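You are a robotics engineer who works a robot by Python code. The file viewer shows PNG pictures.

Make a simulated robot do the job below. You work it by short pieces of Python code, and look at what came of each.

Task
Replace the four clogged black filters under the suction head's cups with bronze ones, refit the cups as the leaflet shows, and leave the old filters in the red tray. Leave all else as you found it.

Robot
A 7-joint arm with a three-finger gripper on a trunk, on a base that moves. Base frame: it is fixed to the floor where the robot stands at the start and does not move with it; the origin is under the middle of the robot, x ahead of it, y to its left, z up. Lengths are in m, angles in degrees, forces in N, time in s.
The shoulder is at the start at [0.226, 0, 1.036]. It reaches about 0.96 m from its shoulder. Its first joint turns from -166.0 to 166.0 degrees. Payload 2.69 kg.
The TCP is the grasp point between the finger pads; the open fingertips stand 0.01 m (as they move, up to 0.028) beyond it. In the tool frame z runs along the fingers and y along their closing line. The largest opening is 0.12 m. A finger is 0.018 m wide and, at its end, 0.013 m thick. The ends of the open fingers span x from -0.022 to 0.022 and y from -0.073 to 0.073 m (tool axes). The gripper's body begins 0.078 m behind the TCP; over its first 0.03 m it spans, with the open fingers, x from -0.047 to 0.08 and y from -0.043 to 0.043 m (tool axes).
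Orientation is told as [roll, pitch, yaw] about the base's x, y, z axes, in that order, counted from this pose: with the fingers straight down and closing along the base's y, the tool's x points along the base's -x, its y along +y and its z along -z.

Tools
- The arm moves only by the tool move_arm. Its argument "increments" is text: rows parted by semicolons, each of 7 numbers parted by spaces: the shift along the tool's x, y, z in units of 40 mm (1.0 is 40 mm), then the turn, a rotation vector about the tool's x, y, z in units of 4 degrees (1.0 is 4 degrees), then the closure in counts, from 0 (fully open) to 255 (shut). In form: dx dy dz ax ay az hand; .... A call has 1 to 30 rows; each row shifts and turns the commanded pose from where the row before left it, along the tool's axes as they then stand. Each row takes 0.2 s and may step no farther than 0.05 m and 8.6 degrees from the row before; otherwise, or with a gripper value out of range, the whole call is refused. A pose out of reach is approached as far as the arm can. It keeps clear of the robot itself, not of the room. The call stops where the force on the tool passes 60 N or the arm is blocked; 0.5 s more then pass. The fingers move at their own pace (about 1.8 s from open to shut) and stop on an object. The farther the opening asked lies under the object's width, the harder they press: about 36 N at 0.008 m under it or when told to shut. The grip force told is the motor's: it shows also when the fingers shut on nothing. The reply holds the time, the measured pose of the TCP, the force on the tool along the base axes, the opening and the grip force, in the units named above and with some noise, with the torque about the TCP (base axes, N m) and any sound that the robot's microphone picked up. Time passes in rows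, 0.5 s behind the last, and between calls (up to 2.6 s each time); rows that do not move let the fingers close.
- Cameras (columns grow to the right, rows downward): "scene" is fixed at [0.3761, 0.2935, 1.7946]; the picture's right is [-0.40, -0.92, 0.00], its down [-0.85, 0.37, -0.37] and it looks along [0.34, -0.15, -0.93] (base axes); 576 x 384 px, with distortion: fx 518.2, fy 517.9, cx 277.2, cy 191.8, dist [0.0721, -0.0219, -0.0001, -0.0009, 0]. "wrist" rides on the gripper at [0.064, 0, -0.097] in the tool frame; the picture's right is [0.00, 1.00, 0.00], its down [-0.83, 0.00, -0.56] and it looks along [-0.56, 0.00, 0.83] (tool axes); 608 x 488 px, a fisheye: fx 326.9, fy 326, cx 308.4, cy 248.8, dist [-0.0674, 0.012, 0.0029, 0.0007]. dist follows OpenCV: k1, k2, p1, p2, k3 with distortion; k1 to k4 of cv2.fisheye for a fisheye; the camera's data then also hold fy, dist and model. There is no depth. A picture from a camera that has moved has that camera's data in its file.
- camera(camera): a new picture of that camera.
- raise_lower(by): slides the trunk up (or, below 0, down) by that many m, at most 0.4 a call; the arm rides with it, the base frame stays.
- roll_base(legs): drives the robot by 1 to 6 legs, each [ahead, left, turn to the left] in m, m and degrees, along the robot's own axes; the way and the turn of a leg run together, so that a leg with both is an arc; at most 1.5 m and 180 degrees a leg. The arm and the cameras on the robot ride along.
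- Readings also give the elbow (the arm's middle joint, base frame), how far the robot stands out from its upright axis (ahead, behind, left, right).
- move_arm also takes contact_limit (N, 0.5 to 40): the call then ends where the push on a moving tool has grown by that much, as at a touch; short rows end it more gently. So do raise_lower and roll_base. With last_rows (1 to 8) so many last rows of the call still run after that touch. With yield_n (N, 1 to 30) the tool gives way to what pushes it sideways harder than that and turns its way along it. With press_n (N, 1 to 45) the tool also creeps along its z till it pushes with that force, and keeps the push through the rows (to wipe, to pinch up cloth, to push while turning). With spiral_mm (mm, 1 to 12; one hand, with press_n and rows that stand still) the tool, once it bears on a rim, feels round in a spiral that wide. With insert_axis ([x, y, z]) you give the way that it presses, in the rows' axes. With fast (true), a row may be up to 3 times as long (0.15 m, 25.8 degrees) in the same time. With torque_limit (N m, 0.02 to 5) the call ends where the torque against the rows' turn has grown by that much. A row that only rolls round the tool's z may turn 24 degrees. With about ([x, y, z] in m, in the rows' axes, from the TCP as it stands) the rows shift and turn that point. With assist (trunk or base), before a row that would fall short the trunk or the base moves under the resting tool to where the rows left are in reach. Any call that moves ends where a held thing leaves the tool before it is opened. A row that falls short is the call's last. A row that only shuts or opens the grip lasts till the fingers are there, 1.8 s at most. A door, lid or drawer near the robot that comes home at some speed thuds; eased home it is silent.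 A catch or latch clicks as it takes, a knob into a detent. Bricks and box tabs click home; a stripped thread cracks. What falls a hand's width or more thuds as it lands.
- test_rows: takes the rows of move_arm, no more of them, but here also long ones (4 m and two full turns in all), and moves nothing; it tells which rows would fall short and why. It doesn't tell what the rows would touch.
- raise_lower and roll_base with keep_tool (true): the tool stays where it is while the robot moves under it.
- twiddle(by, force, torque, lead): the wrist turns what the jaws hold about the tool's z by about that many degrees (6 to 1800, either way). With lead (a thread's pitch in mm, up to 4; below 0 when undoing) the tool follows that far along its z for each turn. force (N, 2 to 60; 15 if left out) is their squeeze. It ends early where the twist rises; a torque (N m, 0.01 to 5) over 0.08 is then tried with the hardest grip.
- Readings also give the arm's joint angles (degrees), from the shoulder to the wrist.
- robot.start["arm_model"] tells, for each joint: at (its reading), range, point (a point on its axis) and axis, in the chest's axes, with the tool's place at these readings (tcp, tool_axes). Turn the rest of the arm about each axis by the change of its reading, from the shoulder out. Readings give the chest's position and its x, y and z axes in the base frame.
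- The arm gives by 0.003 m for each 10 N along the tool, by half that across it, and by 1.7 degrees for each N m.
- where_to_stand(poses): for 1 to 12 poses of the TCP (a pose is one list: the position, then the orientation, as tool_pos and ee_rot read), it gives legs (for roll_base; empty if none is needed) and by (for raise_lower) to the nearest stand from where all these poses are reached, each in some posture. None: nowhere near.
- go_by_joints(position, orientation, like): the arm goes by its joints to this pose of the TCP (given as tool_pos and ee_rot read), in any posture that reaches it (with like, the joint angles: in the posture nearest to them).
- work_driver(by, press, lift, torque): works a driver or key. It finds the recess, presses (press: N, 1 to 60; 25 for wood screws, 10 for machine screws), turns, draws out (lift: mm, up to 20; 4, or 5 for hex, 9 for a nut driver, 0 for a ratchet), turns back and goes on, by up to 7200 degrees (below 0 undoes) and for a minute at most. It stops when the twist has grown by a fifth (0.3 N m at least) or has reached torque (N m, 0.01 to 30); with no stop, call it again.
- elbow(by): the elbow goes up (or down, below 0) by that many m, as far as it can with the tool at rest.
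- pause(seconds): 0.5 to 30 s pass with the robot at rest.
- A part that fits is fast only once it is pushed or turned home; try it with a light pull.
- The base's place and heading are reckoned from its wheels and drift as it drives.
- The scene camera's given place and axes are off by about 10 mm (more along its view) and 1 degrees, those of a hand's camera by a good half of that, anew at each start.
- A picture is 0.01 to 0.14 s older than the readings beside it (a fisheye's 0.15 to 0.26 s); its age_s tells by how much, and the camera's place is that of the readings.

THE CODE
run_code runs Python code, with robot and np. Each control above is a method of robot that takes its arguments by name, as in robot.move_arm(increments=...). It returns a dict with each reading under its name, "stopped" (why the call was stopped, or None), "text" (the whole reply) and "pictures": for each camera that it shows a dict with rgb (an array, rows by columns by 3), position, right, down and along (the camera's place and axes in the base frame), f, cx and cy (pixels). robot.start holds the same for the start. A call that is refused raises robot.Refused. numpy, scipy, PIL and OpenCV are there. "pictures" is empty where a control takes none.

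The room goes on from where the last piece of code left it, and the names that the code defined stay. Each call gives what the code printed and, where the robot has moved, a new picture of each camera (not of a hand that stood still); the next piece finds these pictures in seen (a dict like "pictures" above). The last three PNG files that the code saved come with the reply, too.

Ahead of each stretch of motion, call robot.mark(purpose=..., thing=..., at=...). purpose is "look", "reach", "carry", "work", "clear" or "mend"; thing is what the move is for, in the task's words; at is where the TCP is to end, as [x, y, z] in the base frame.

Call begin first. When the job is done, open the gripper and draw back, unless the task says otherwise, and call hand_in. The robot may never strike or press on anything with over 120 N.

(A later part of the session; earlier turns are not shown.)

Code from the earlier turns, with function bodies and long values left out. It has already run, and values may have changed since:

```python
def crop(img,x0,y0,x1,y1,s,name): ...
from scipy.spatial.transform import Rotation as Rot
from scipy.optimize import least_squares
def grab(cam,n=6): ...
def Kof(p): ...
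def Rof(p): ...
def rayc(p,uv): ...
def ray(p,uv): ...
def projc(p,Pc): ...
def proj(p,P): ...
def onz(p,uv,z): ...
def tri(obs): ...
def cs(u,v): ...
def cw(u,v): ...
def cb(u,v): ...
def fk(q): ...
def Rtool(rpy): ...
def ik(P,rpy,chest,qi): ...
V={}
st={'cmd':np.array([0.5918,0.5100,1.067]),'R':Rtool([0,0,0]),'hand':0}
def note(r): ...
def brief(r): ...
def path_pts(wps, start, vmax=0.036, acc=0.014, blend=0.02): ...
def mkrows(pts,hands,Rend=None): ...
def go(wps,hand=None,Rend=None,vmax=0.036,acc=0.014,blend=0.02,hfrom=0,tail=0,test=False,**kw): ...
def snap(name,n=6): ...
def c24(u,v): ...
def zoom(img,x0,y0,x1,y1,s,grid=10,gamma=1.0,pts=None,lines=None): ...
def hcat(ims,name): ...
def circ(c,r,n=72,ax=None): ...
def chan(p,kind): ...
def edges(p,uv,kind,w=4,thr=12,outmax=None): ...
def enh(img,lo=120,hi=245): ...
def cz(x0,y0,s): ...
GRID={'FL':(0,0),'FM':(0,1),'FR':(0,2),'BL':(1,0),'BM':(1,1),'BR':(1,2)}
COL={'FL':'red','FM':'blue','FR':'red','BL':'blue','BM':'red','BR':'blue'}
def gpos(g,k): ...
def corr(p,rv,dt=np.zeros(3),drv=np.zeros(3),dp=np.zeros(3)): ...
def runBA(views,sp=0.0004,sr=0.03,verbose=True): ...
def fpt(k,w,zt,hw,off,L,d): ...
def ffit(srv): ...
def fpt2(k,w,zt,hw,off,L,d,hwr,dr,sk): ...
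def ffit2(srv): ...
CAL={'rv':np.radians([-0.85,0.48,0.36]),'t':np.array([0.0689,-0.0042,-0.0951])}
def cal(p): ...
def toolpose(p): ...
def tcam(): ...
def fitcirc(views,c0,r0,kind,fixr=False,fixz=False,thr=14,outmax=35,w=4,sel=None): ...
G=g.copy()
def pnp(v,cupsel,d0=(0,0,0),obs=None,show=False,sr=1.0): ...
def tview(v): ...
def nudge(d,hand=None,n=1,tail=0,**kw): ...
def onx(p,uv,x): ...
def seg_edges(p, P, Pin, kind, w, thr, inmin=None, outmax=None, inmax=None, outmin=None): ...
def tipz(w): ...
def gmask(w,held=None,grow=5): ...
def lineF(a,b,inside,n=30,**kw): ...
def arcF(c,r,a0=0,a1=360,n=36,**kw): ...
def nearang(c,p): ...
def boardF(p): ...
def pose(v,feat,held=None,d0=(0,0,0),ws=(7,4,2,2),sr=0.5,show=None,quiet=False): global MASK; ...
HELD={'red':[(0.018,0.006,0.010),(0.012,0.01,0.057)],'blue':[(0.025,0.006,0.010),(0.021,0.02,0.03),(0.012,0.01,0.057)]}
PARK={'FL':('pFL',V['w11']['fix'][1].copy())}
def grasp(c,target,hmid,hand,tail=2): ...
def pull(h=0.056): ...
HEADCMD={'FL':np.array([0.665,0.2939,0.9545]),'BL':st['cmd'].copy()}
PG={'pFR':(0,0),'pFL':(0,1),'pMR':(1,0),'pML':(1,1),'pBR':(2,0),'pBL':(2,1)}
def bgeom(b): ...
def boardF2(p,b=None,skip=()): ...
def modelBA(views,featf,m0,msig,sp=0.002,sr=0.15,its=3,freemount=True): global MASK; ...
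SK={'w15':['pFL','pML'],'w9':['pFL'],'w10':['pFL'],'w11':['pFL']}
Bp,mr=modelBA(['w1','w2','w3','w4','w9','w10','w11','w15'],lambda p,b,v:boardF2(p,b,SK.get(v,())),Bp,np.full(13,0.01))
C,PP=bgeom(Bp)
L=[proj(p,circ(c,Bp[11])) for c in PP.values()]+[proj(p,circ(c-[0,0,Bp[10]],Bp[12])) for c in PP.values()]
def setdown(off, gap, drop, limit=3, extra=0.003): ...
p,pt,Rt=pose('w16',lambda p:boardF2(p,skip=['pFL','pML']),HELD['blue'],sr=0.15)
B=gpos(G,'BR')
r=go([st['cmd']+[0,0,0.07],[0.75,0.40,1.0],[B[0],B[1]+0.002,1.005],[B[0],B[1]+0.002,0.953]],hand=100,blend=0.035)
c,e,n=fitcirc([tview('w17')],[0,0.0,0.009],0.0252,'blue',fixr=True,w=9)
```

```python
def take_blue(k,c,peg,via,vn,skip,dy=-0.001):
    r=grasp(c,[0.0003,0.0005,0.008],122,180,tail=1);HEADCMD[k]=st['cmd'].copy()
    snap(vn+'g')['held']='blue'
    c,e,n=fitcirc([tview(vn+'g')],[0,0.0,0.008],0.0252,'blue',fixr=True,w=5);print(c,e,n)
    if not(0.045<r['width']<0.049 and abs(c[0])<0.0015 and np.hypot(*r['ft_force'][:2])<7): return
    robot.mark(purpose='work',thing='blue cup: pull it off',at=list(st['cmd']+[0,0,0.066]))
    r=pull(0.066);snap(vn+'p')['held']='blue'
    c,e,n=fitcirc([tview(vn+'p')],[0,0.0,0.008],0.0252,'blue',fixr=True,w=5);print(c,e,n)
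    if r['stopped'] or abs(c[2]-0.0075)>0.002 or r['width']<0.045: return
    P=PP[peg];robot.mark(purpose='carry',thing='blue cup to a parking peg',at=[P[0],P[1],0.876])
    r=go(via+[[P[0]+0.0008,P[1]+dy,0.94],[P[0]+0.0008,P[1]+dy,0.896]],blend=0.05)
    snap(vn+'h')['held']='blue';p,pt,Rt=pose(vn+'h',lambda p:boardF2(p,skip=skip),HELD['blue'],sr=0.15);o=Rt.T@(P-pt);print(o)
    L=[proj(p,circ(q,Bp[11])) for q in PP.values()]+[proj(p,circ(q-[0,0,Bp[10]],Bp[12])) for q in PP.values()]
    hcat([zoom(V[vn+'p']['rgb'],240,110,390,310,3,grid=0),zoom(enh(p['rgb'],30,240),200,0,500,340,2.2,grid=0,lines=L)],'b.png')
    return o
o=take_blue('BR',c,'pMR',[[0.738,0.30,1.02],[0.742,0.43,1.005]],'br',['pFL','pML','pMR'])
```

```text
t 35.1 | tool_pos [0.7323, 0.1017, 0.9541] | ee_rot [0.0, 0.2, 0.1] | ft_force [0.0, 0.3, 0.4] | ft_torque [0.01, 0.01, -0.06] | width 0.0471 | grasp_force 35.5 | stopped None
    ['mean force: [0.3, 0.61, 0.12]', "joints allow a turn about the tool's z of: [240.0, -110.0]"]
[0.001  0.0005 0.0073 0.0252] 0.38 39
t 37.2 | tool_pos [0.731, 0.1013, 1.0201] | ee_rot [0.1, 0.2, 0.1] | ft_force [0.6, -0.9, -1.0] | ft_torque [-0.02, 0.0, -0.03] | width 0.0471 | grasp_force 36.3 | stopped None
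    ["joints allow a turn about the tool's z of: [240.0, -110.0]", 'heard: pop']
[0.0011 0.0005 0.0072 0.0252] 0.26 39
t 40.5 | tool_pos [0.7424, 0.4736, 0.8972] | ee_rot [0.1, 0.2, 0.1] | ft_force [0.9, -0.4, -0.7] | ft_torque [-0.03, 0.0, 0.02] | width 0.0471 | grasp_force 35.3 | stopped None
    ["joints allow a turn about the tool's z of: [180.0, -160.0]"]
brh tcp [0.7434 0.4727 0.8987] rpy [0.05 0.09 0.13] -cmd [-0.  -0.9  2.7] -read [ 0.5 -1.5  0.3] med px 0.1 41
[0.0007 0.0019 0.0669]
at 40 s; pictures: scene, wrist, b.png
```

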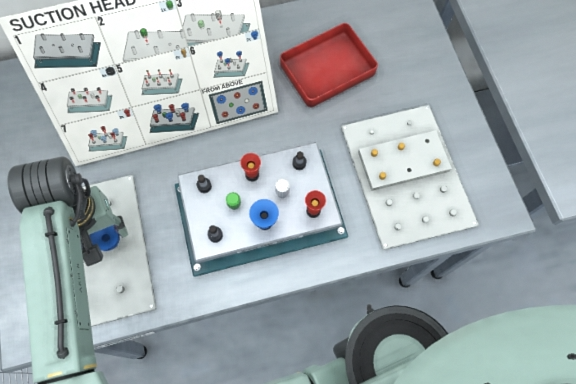

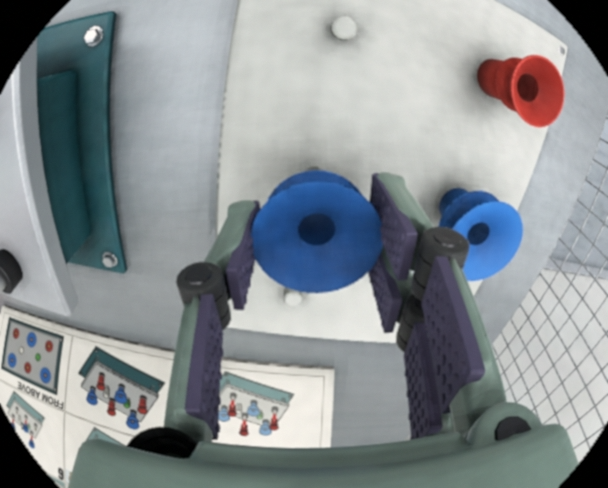

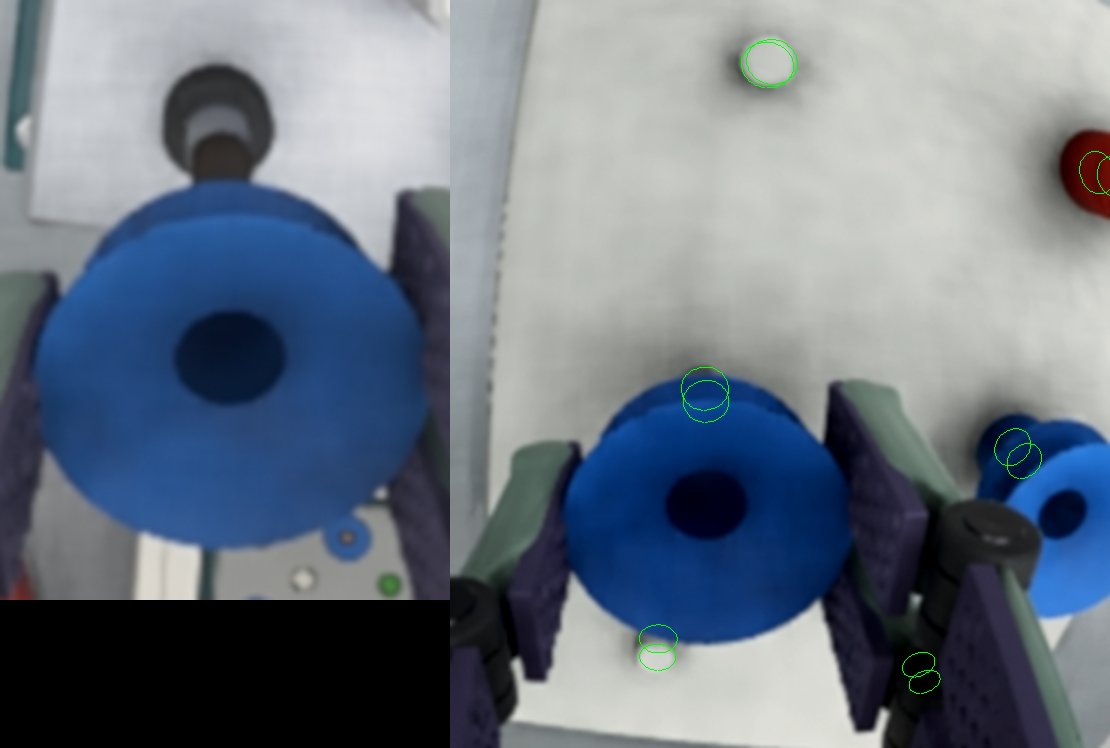

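```python
def park(k,peg,o,cupxy,vn,skip):
    r=setdown([o[0]-cupxy[0],o[1]-cupxy[1]+0.0003],0.007,o[2]-0.0446)
    snap(vn)['held']='blue';p,pt,Rt=pose(vn,lambda p:boardF2(p,skip=skip),HELD['blue'],sr=0.15);o=Rt.T@(PP[peg]-pt);print(o)
    c=fitcirc([tview(vn)],[0,0.0,0.008],0.0252,'blue',fixr=True,w=5)[0];print(c)
    PARK[k]=(peg,st['cmd'].copy())
    return o[2]-c[2]<0.0395
ok=park('BR','pMR',o,(0.001,0.0005),'brs',['pFL','pML','pMR'])
if ok:
    robot.mark(purpose='clear',thing='blue cup on its peg',at=list(st['cmd']+[0,0,0.05]))
    r=nudge([0,0,0],hand=112)
    B=gpos(G,'FM');print(B)
    robot.mark(purpose='reach',thing='blue cup, front middle',at=[B[0],B[1],0.953])
    r=go([st['cmd']+[0,0,0.07],[0.71,0.37,0.995],[B[0],B[1]+0.003,1.003],[B[0],B[1]+0.003,0.952]],hand=100,blend=0.035)
    snap('w18')
    c,e,n=fitcirc([tview('w18')],[0,0.0,0.009],0.0252,'blue',fixr=True,w=9);print(c,e,n,r['joint angles'],r['elbow'])
```

```text
t 42.1 | tool_pos [0.7434, 0.4761, 0.8854] | ee_rot [0.1, 0.2, 0.1] | ft_force [-0.9, -0.3, 0.5] | ft_torque [-0.04, 0.02, -0.01] | width 0.0471 | grasp_force 35.6 | stopped stopped in row 6: the force on the tool changed by as much as was asked; the commanded pose now lies on the row's line, as far along as the tool got
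    ["joints allow a turn about the tool's z of: [180.0, -160.0]", "stopped in row 6: the force on the tool changed by as much as was asked; the commanded pose now lies on the row's line, as far along as the tool got"]
brs tcp [0.7451 0.4746 0.8832] rpy [0.07 0.16 0.33] -cmd [ 1.3 -0.7  9.5] -read [ 1.2 -2.2 -2.8] med px 0.22 50
[ 0.0022 -0.      0.0514]
[0.0009 0.0005 0.0076 0.0252]
at 42 s; pictures: scene, wrist
```

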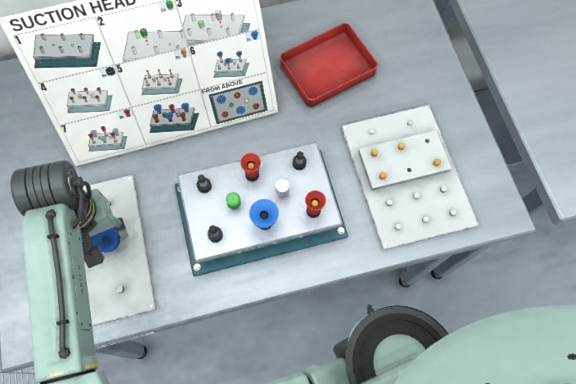

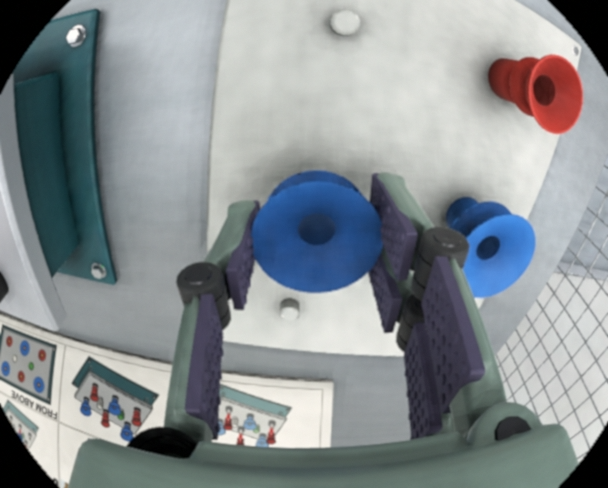

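```python
st['cmd'][2]=0.8835
def boardF3(p,skip=()):
    F=boardF2(p,skip=skip)
    for k,c in PP.items():
        if k in skip: continue
        d=p['position']-c
        if np.hypot(d[0],d[1])/d[2]<0.3: F.append(arcF(c,Bp[11]+0.0002,n=24,kind='light',thr=3,inmin=150))
    return F
ims=[]
for v in ['brh','brs']:
    p,pt,Rt=pose(v,lambda p:boardF3(p,skip=['pFL','pML','pMR']),HELD['blue'],sr=0.1);print(Rt.T@(PP['pMR']-pt))
    L=[proj(p,circ(q,Bp[11])) for q in PP.values()]+[proj(p,circ(q-[0,0,Bp[10]],Bp[12])) for q in PP.values()]
    a=zoom(enh(p['rgb'],100,240),320,0,370,50,7,grid=0,lines=L);b=zoom(enh(p['rgb'],100,240),267,280,317,330,7,grid=0,lines=L);ims+=[a,b]
hcat(ims,'a.png')
d=np.clip(128+3*(V['brs']['rgb'].astype(float)-V['brh']['rgb']),0,255)
hcat([zoom(V['brs']['rgb'],240,150,390,310,4,grid=0,gamma=0.6),zoom(d,240,150,390,310,4,grid=0)],'b.png')
```

```text
brh tcp [0.7439 0.4739 0.8997] rpy [-0.55  0.46  0.01] -cmd [ 0.1 -1.4 16.2] -read [ 0.9 -0.3  1.3] med px 0.22 66
[0.0007 0.0014 0.0679]
brs tcp [0.7449 0.475  0.8836] rpy [-0.15  0.25  0.17] -cmd [ 1.1 -0.3  0.1] -read [ 1.  -1.8 -2.5] med px 0.26 74
[ 0.002  -0.0002  0.0518]
at 42 s; pictures: a.png, b.png
```

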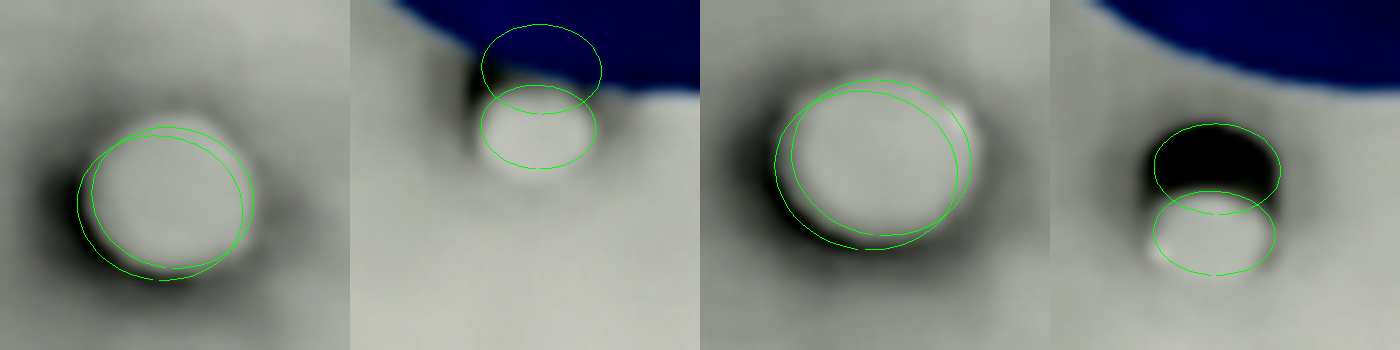

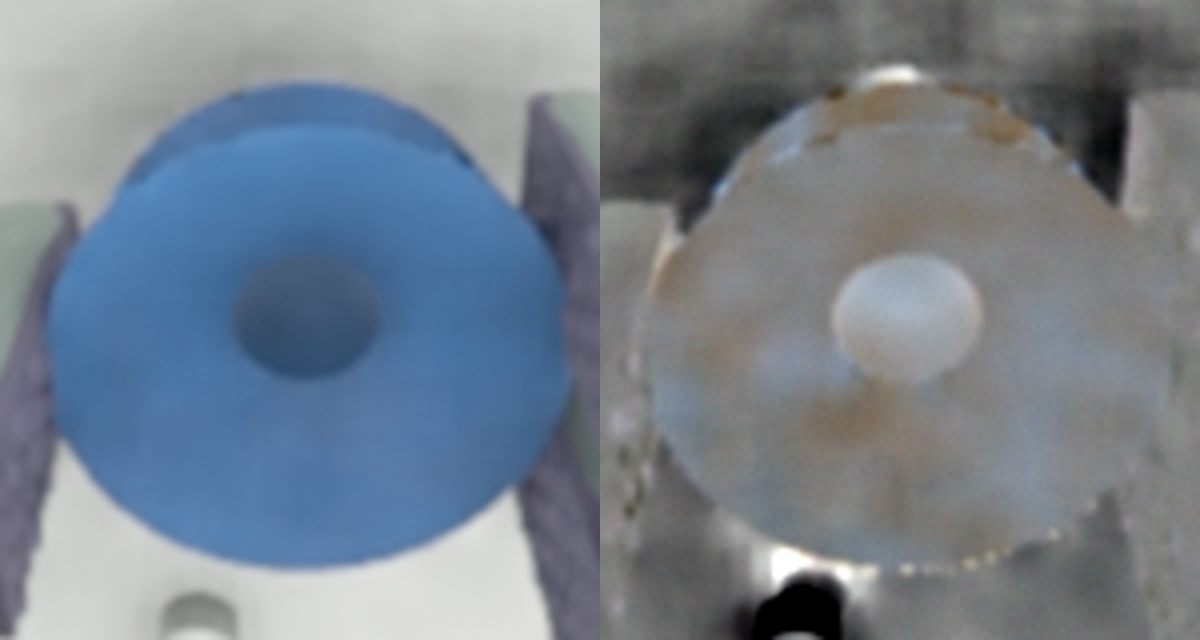

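```python
c0=st['cmd'].copy()
d=st['R']@np.array([0.0013,-0.0006,0])
pts=[c0+d]+[c0+d+[0,0,-z] for z in (0.002,0.005,0.008,0.011)]
rows,p_,R_=mkrows(pts,[st['hand']]*5);r=note(robot.move_arm(increments='; '.join(rows),contact_limit=4));brief(r);st['cmd']=p_.copy();st['cmd'][2]=0.8755
snap('brs2')['held']='blue';p,pt,Rt=pose('brs2',lambda p:boardF3(p,skip=['pFL','pML','pMR']),HELD['blue'],sr=0.1);print(Rt.T@(PP['pMR']-pt))
print(fitcirc([tview('brs2')],[0,0.0,0.008],0.0252,'blue',fixr=True,w=5))
```

```text
t 43.9 | tool_pos [0.7426, 0.4753, 0.8778] | ee_rot [0.1, 0.1, 0.1] | ft_force [0.4, -0.4, -0.1] | ft_torque [-0.04, 0.01, -0.01] | width 0.0471 | grasp_force 35.2 | stopped stopped in row 5: the force on the tool changed by as much as was asked; the commanded pose now lies on the row's line, as far along as the tool got
    ["joints allow a turn about the tool's z of: [180.0, -160.0]", "stopped in row 5: the force on the tool changed by as much as was asked; the commanded pose now lies on the row's line, as far along as the tool got"]
brs2 tcp [0.7437 0.4747 0.8764] rpy [-0.07  0.14  0.18] -cmd [ 1.1 -0.   0.9] -read [-0.  -1.4 -1.1] med px 0.25 71
[ 0.0009 -0.      0.0446]
(array([0.0009, 0.0006, 0.0076, 0.0252]), np.float64(0.43), 51)
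at 44 s; pictures: scene, wrist
```

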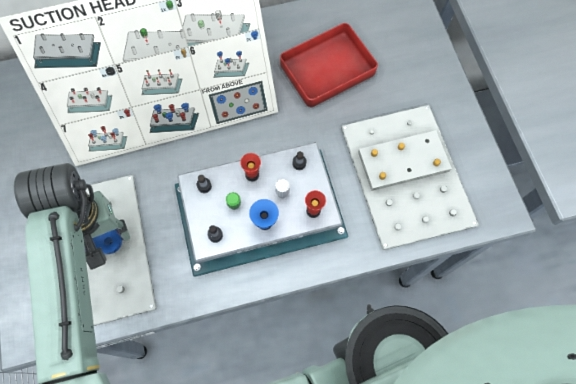

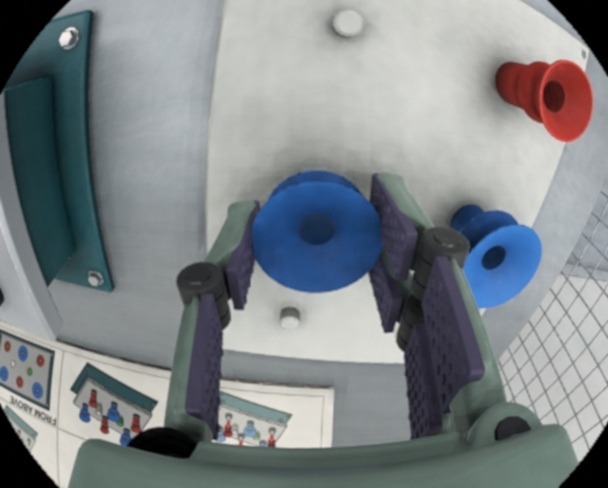

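```python
PARK['BR']=('pMR',st['cmd'].copy())
robot.mark(purpose='clear',thing='blue cup on its peg',at=list(st['cmd']+[0,0,0.05]))
r=nudge([0,0,0],hand=112)
B=gpos(G,'FM');print(B)
robot.mark(purpose='reach',thing='blue cup, front middle',at=[B[0],B[1],0.953])
r=go([st['cmd']+[0,0,0.07],[0.71,0.37,0.995],[B[0],B[1]+0.003,1.003],[B[0],B[1]+0.003,0.952]],hand=100,blend=0.035)
snap('w18')
c,e,n=fitcirc([tview('w18')],[0,0.0,0.009],0.0252,'blue',fixr=True,w=9);print(c,e,n,r['joint angles'],r['elbow'])
```

```text
t 44.6 | tool_pos [0.7426, 0.4753, 0.8778] | ee_rot [0.1, 0.1, 0.1] | ft_force [0.0, -0.7, 0.2] | ft_torque [0.03, -0.01, 0.01] | width 0.0671 | grasp_force 0.0 | stopped None
    ['mean force: [0.04, 0.01, 0.2]', "joints allow a turn about the tool's z of: [180.0, -160.0]"]
[0.6512 0.2024 0.9446]
t 47.8 | tool_pos [0.6529, 0.2053, 0.9533] | ee_rot [0.0, 0.2, 0.1] | ft_force [0.6, 0.0, -1.1] | ft_torque [-0.02, 0.01, -0.03] | width 0.0731 | grasp_force 0.1 | stopped None
    ["joints allow a turn about the tool's z of: [230.0, -20.0]"]
[0.001  0.0002 0.0078 0.0252] 0.39 59 [-84.8, 109.0, 67.4, 135.4, -119.2, -91.4, -54.9] [0.4213, 0.4817, 1.1619]
at 48 s; pictures: scene, wrist
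```

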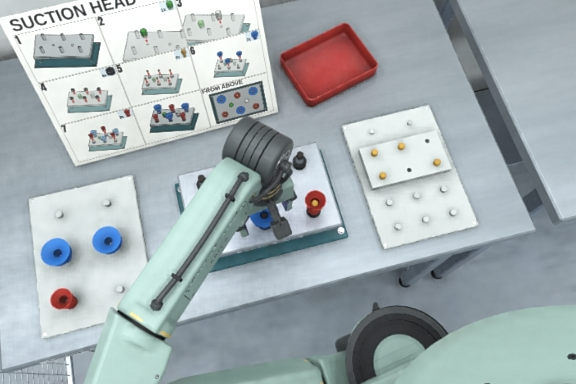

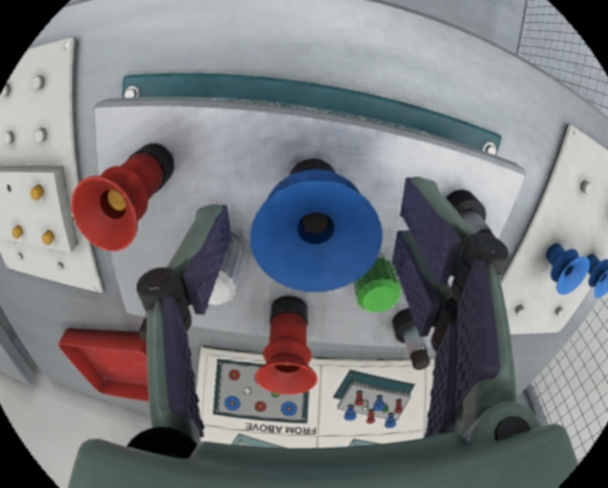

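```python
def take_blue(k,c,peg,via,vn,skip,dy=-0.001):
    r=grasp(c,[0.0005,0.0005,0.008],122,180,tail=1);HEADCMD[k]=st['cmd'].copy()
    snap(vn+'g')['held']='blue'
    c,e,n=fitcirc([tview(vn+'g')],[0,0.0,0.008],0.0252,'blue',fixr=True,w=5);print(c,e,n)
    if not(0.045<r['width']<0.049 and abs(c[0])<0.0015 and np.hypot(*r['ft_force'][:2])<7): return
    robot.mark(purpose='work',thing='blue cup: pull it off',at=list(st['cmd']+[0,0,0.056]))
    r=pull(0.056);snap(vn+'p')['held']='blue'
    c,e,n=fitcirc([tview(vn+'p')],[0,0.0,0.008],0.0252,'blue',fixr=True,w=5);print(c,e,n)
    if r['stopped'] or abs(c[2]-0.0075)>0.002 or r['width']<0.045: return
    P=PP[peg];robot.mark(purpose='carry',thing='blue cup to a parking peg',at=[P[0],P[1],0.876])
    r=go(via+[[P[0],P[1]+dy,0.94],[P[0],P[1]+dy,0.892]],blend=0.05)
    snap(vn+'h')['held']='blue';p,pt,Rt=pose(vn+'h',lambda p:boardF3(p,skip=skip),HELD['blue'],sr=0.15);o=Rt.T@(P-pt);print(o)
    return o,c
o,c=take_blue('FM',c,'pFR',[[0.655,0.43,1.003]],'fm',['pFL','pML','pMR','pFR'],dy=0.0)
p=V['fmh']['fix'][0]
L=[proj(p,circ(q,Bp[11])) for q in PP.values()]+[proj(p,circ(q-[0,0,Bp[10]],Bp[12])) for q in PP.values()]
zoom(enh(p['rgb'],30,240),200,60,600,400,2.2,grid=0,lines=L).save('a.png')
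```

```text
t 49.4 | tool_pos [0.6508, 0.2058, 0.9536] | ee_rot [0.0, 0.2, 0.3] | ft_force [0.0, -1.9, 0.3] | ft_torque [-0.02, -0.02, 0.05] | width 0.0472 | grasp_force 36.1 | stopped None
    ['mean force: [-0.34, -1.05, 0.36]', "joints allow a turn about the tool's z of: [230.0, -10.0]"]
[0.0002 0.0005 0.007  0.0252] 0.3 33
t 51.5 | tool_pos [0.65, 0.2055, 1.0096] | ee_rot [0.0, 0.1, 0.1] | ft_force [-0.3, -0.4, 0.6] | ft_torque [0.01, -0.01, 0.0] | width 0.0472 | grasp_force 36.1 | stopped None
    ["joints allow a turn about the tool's z of: [230.0, 0.0]", 'heard: pop']
[0.0003 0.0004 0.007  0.0252] 0.4 41
t 54.4 | tool_pos [0.6568, 0.4883, 0.8931] | ee_rot [0.0, 0.1, 0.2] | ft_force [0.1, -0.1, 0.5] | ft_torque [-0.03, -0.05, 0.03] | width 0.0478 | grasp_force 35.3 | stopped None
    ["joints allow a turn about the tool's z of: [180.0, -160.0]"]
fmh tcp [0.6579 0.4867 0.8921] rpy [0.05 0.07 0.26] -cmd [-0.4 -1.1  0.1] -read [ 1.2 -1.1 -2.4] med px 0.14 69
[-0.0004  0.0011  0.0603]
at 54 s; pictures: scene, wrist, a.png
```

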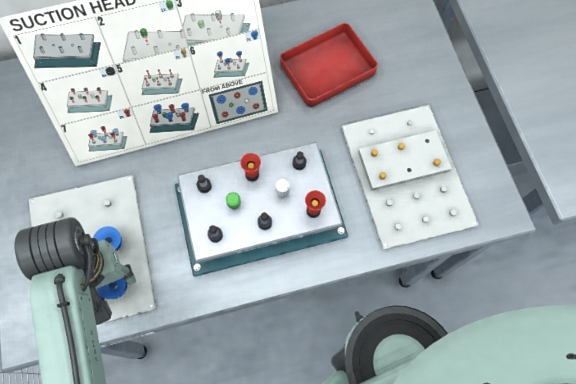

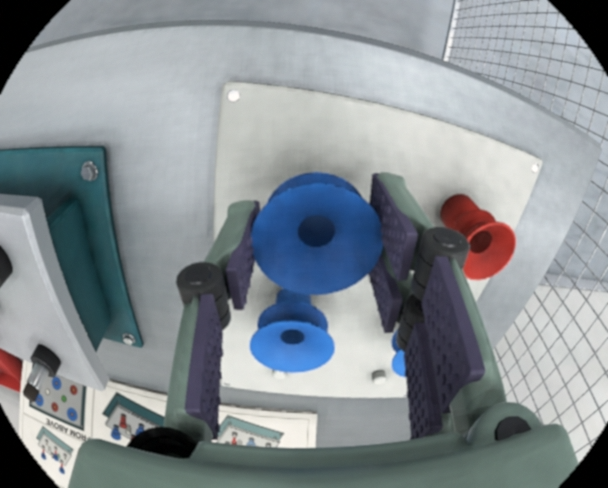

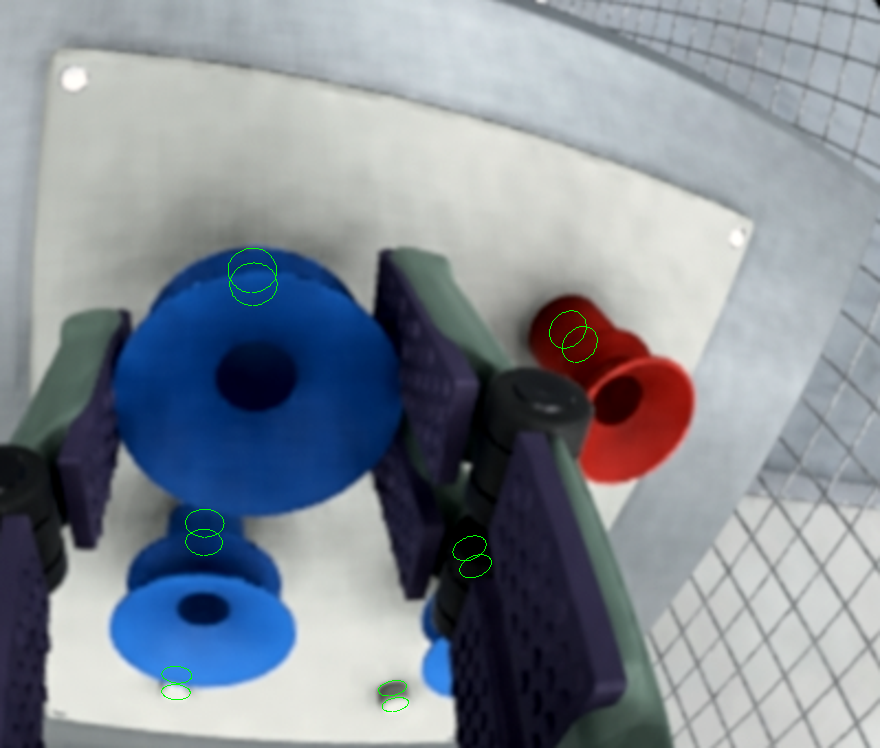

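```python
r=setdown([-0.0004,0.0005],0.004,o[2]-0.044,limit=4)
snap('fms')['held']='blue';p,pt,Rt=pose('fms',lambda p:boardF3(p,skip=['pFL','pML','pMR','pFR']),HELD['blue'],sr=0.15);print(Rt.T@(PP['pFR']-pt))
print(fitcirc([tview('fms')],[0,0.0,0.008],0.0252,'blue',fixr=True,w=5))
PARK['FM']=('pFR',st['cmd'].copy())
# bare filter geometry from earlier pictures
hcat([zoom(V['w17']['rgb'],525,205,595,280,8,grid=10,gamma=0.7),zoom(V['w18']['rgb'],380,300,450,375,8,grid=10,gamma=0.7)],'a.png')
hcat([zoom(V['fms']['rgb'],0,335,70,425,8,grid=10,gamma=0.7),zoom(V['w17']['rgb'],0,40,160,180,5,grid=10)],'b.png')
```

```text
t 56.5 | tool_pos [0.6579, 0.4872, 0.8772] | ee_rot [0.0, 0.0, 0.1] | ft_force [0.7, 0.5, -0.1] | ft_torque [0.03, -0.01, 0.0] | width 0.0478 | grasp_force 35.8 | stopped stopped in row 6: the force on the tool changed by as much as was asked; the commanded pose now lies on the row's line, as far along as the tool got
    ["joints allow a turn about the tool's z of: [180.0, -160.0]", "stopped in row 6: the force on the tool changed by as much as was asked; the commanded pose now lies on the row's line, as far along as the tool got"]
fms tcp [0.6584 0.4865 0.8761] rpy [0.05 0.1  0.21] -cmd [-0.2 -1.9  0.4] -read [ 0.2 -2.3 -1.1] med px 0.11 55
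[0.0001 0.0014 0.0443]
(array([0.0004, 0.0005, 0.0068, 0.0252]), np.float64(0.28), 44)
at 56 s; pictures: scene, wrist, a.png, b.png
```

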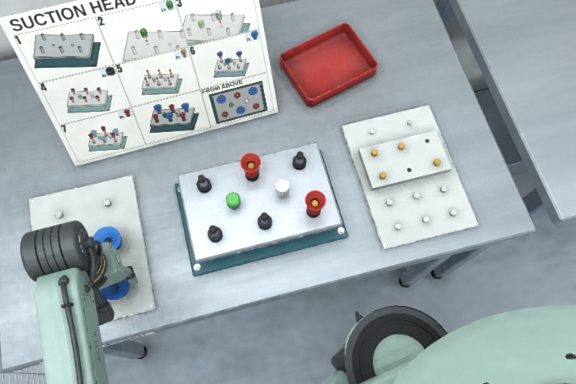

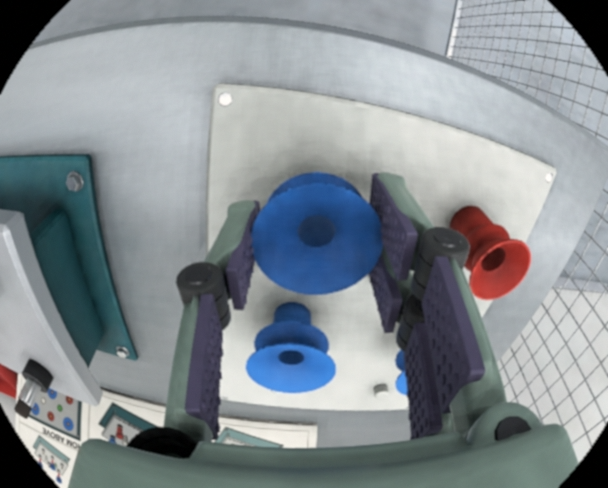

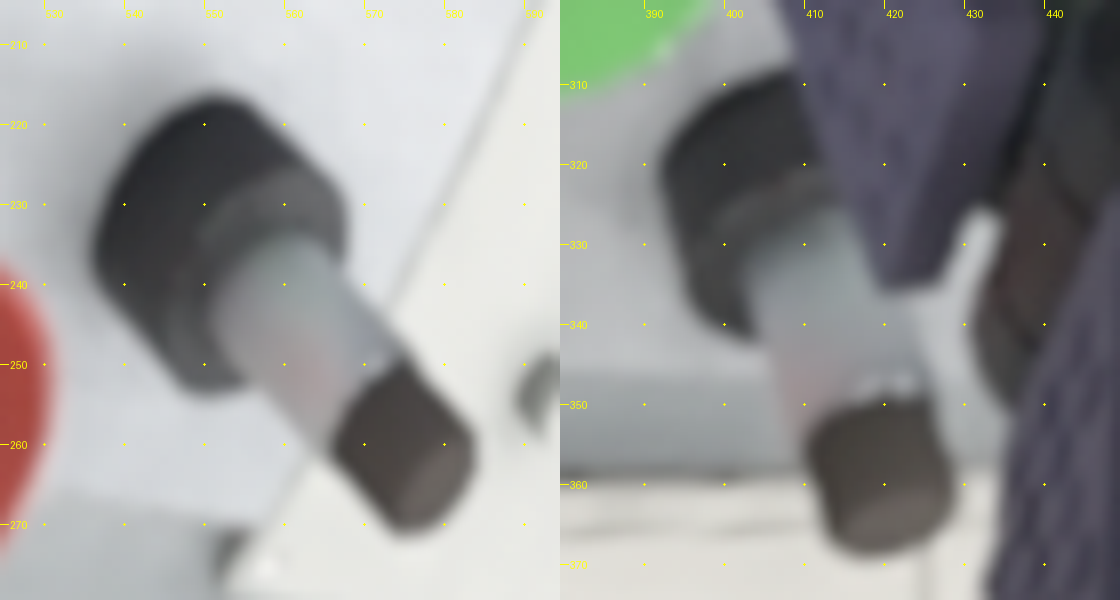

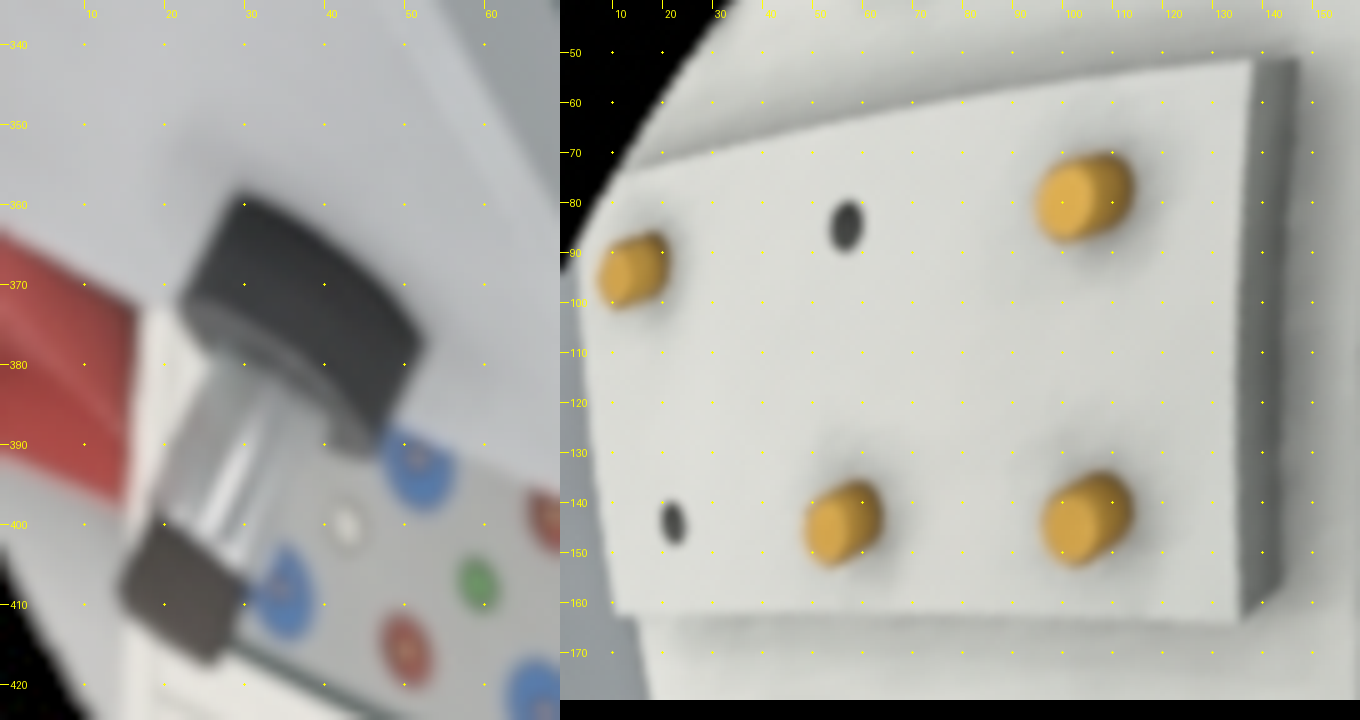

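```python
def axz(p,uv,c,off=0):
    d=ray(p,uv);o=p['position'];t=((c[:2]-o[:2])@d[:2])/(d[:2]@d[:2])-off/np.linalg.norm(d[:2]);return o+t*d
for v,cs_ in (('w17',['FM','BR']),('w18',['FR','FM','BM'])):
    V[v]['fix']=pnp(v,cs_,d0=(0,-0.003,-0.001),sr=0.1)
p=V['w17']['fix'][0];B=gpos(G,'BL')
print('top',axz(p,(579,265.5),B),'head bottom',axz(p,(569,254.5),B,0.006),'ring top',axz(p,(549.5,232),B,0.0125),'ring bot',axz(p,(541.5,222),B,0.0125))
p=V['w18']['fix'][0]
print('top',axz(p,(421,364.5),B),'head bottom',axz(p,(418,350.3),B,0.006),'ring top',axz(p,(405.5,324),B,0.0125),'ring bot',axz(p,(401,310.5),B,0.0125))
print('plate',[onz(p,uv,0.8855) for uv in [(95,104),(524,171),(123,315)]], onz(cal(V['w3']),(334,303),0.8855))
```

```text
w17 true tcp [0.7329 0.096  0.9538] rpy [-0.03  0.04  0.01] minus cam-read mm [ 0.8 -5.  -2.6] drv [-0.1  -0.03 -0.08] rms 0.57 97
w18 true tcp [0.6525 0.2022 0.952 ] rpy [ 0.21 -0.01  0.07] minus cam-read mm [ 0.1 -4.1 -1.6] drv [ 0.14 -0.03  0.06] rms 0.44 175
top [0.7609 0.2766 0.9289] head bottom [0.7584 0.2711 0.9194] ring top [0.7549 0.2656 0.8965] ring bot [0.754  0.2661 0.8839]
top [0.7609 0.2766 0.9289] head bottom [0.7552 0.2748 0.9205] ring top [0.7505 0.2693 0.8993] ring bot [0.7506 0.269  0.8855]
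plate [array([0.5939, 0.0782, 0.8855]), array([0.6355, 0.3371, 0.8855]), array([0.7618, 0.0461, 0.8855])] [0.7989 0.3154 0.8855]
at 56 s; pictures: none, as the robot has not moved
```

```python
# h: 0x 1y 2 rim z 3 yaw 4 px 5 py 6 r red 7 r blue 8 plate z 9 ring r 10 ring top z 11 stem r 12 stem top z 13 head r 14 head top z 15..18 plate edges (front,back,left,right from FL)
Hp=np.array([*G,0.885,0.0125,0.898,0.007,0.920,0.006,0.929,-0.035,0.131,0.040,-0.222])
def hpos(h,k,z): q=gpos(h,k);q[2]=z;return q
def hcorn(h):
    e1=np.array([np.cos(h[3]),np.sin(h[3]),0]);e2=np.array([-np.sin(h[3]),np.cos(h[3]),0]);o=hpos(h,'FL',h[8])
    return [o+a*e1+b*e2 for a,b in((h[15],h[18]),(h[15],h[17]),(h[16],h[17]),(h[16],h[18]))]
def silF(c,r,z0,z1,p,n=4,**kw):
    d=p['position']-c;D=np.hypot(d[0],d[1]);a=np.arctan2(d[1],d[0]);out=[]
    for sg in(-1,1):
        t=a+sg*np.arccos(min(1,r/D));u=np.array([np.cos(t),np.sin(t),0]);P=np.array([[c[0],c[1],z] for z in np.linspace(z0,z1,n)])+r*u
        out.append(dict(P=np.stack([P,P+[0,0,0.001]],1),Pin=P-u*0.001,**kw))
    return out
def headF(p,state,h=None,skip=()):
    h=Hp if h is None else h;F=[]
    for k in GRID:
        if k in skip: continue
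        c=hpos(h,k,h[8]);a=nearang(c,p);d=p['position']-c;sl=np.hypot(d[0],d[1])/d[2]
        s=state[k]
        if sl>0.25 or s!='cup':
            F.append(arcF(c,h[9],a-75,a+75,n=14,kind='dark',thr=14,inmin=165,outmax=170))
        if s=='cup':
            F.append(arcF(hpos(h,k,h[2]),h[6 if COL[k]=='red' else 7],n=36,kind=COL[k],thr=14,outmax=35))
        else:
            if sl>0.3:
                F+=silF(c,h[9],h[8]+0.003,h[10]-0.002,p,n=3,kind='dark',thr=14,inmin=165,outmax=170)
                F.append(arcF(hpos(h,k,h[10]),h[11],a-60,a+60,n=7,kind='light',thr=5,inmin=70,outmax=90))
            if s=='black':
                if sl>0.3:
                    F.append(arcF(hpos(h,k,h[12]),h[13],a-55,a+55,n=7,kind='dark',thr=6,inmin=165,outmax=185))
                if sl>0.45: F.append(arcF(hpos(h,k,h[14]),h[13],a+105,a+255,n=10,kind='dark',thr=12,inmin=150,outmax=160))
            if s=='gold':
                F.append(arcF(hpos(h,k,h[14]),h[13],a+100,a+260,n=10,kind='gold',thr=12,outmax=30))
                F.append(arcF(hpos(h,k,h[12]),h[13],a-70,a+70,n=8,kind='gold',thr=8,outmax=30))
    return F
def mkst(**kw): s={k:'cup' for k in GRID};s.update(kw);return s
b='black'
HS={'w2':(mkst(),()),'w3':(mkst(),()),'w4':(mkst(),()),'w8':(mkst(FL=b),()),'w12':(mkst(FL=b),()),'w14':(mkst(FL=b,BL=b),()),'w17':(mkst(FL=b,BL=b),()),'brp':(mkst(FL=b,BL=b,BR=b),()),'w18':(mkst(FL=b,BL=b,BR=b),()),'fmp':(mkst(FL=b,BL=b,BR=b,FM=b),())}
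for v in HS:
    pose(v,lambda p:headF(p,HS[v][0]),HELD.get(V[v].get('held')),d0=(0,0,0) if v in('w2','w3') else (0,-0.003,-0.001),sr=0.15)
Hp,mr=modelBA(list(HS),lambda p,h,v:headF(p,HS[v][0],h),Hp,np.full(19,0.005),sp=0.002,sr=0.12)
def headlines(p,state,h=None):
    h=Hp if h is None else h;L=[]
    for k in GRID:
        cs_=[(h[8],h[9]),(h[10],h[9])]+([(h[2],h[6 if COL[k]=='red' else 7])] if state[k]=='cup' else [(h[12],h[11]),(h[14],h[13])])
        for z,rr in cs_: u=proj(p,circ(hpos(h,k,z),rr,36));L.append(np.r_[u,u[:1]])
    return L
p=V['fmp']['fix'][0];zoom(p['rgb'],90,90,500,350,3.5,grid=0,lines=headlines(p,HS['fmp'][0])).save('a.png')
```

```text
w2 tcp [0.6404 0.3904 1.0284] rpy [ 0.24 -0.02 -0.07] -cmd [-18.2 -97.9 152.8] -read [-0.4 -0.5 -0.9] med px 0.15 156
w3 tcp [0.6678 0.2931 0.9951] rpy [ 0.36 -0.05 -0.08] -cmd [   9.2 -195.3  119.5] -read [-0.1 -0.1 -1.1] med px 0.23 219
w4 tcp [0.6668 0.289  0.9529] rpy [ 0.07 -0.11 -0.1 ] -cmd [   8.1 -199.4   77.3] -read [-0.6 -3.8 -1.6] med px 0.27 183
w8 tcp [0.6663 0.2906 1.0103] rpy [ 0.04 -0.16 -0.14] -cmd [   7.7 -197.8  134.7] -read [ 0.  -1.9 -2.1] med px 0.23 197
w12 tcp [0.7622 0.2743 0.955 ] rpy [ 0.08  0.01 -0.01] -cmd [ 103.6 -214.1   79.3] -read [ 0.2 -4.8 -3.8] med px 0.24 142
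w14 tcp [0.7611 0.2774 1.0062] rpy [ 0.1  -0.02 -0.07] -cmd [ 102.5 -210.9  130.6] -read [ 0.1 -4.8 -5. ] med px 0.26 161
w17 tcp [0.7328 0.096  0.9537] rpy [ 0.14 -0.33 -0.04] -cmd [  74.2 -392.3   78.1] -read [ 0.7 -5.  -2.7] med px 0.25 129
brp tcp [0.7324 0.0963 1.018 ] rpy [ 0.16 -0.18  0.04] -cmd [  73.8 -392.1  142.4] -read [ 0.1 -3.8 -3. ] med px 0.19 172
w18 tcp [0.6526 0.2022 0.9517] rpy [ 0.1  -0.29  0.05] -cmd [  -6.  -286.2   76. ] -read [ 0.3 -4.1 -1.9] med px 0.26 140
fmp tcp [0.6504 0.2013 1.0082] rpy [ 0.03 -0.09 -0.1 ] -cmd [  -8.3 -287.   132.5] -read [-0.7 -2.7 -1.8] med px 0.25 132
model [ 0.6656  0.2948  0.9474 -0.1582  0.0962  0.0902  0.018   0.025   0.888   0.0128  0.9034  0.0067  0.9222  0.0063  0.931  -0.035   0.131   0.04   -0.222 ] mount [-0.11  0.05  0.07] med 0.12874653871255487
w2 [ 0.13  0.04 -0.01] [-0.5  1.9  1.5] 152
w3 [ 0.12  0.11 -0.11] [0.3 2.7 1.1] 216
w4 [-0.02 -0.03 -0.06] [-0.6 -0.8  0.6] 180
w8 [ 0.05 -0.03  0.06] [-0.1  0.8 -0.1] 201
w12 [-0.02  0.03 -0.  ] [ 0.2 -1.8 -1.8] 138
w14 [-0.   -0.01  0.01] [-0.4 -1.8 -3.2] 168
w17 [-0.09 -0.04 -0.01] [ 0.8 -1.  -0.6] 141
brp [-0.17 -0.04  0.01] [ 0.2  0.6 -1.3] 201
w18 [-0.01 -0.01  0.12] [ 0.6 -0.9  0.3] 144
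fmp [ 0.02 -0.04 -0.01] [-0.6  0.5 -0.3] 155
at 56 s; pictures: a.png
```

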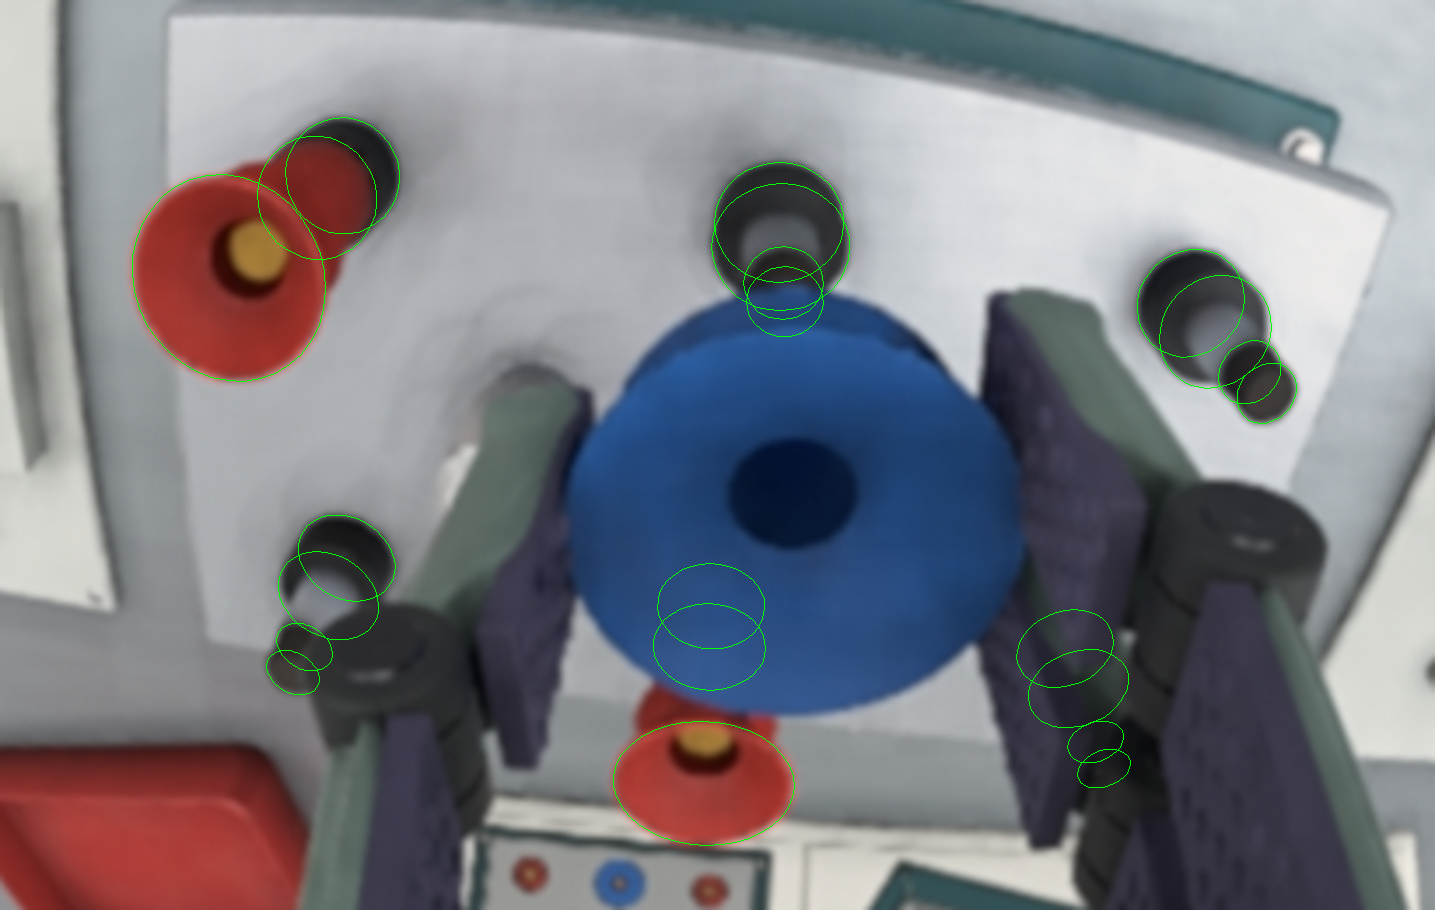

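```python
hcat([zoom(V['brp']['rgb'],20,20,270,380,3,grid=20),zoom(V['fmp']['rgb'],0,130,200,400,4,grid=20)],'a.png')
hcat([zoom(V['w17']['rgb'],70,270,270,400,4,grid=20),zoom(V['w18']['rgb'],0,150,170,410,3.5,grid=20)],'b.png')
```

```text
at 56 s; pictures: a.png, b.png
```

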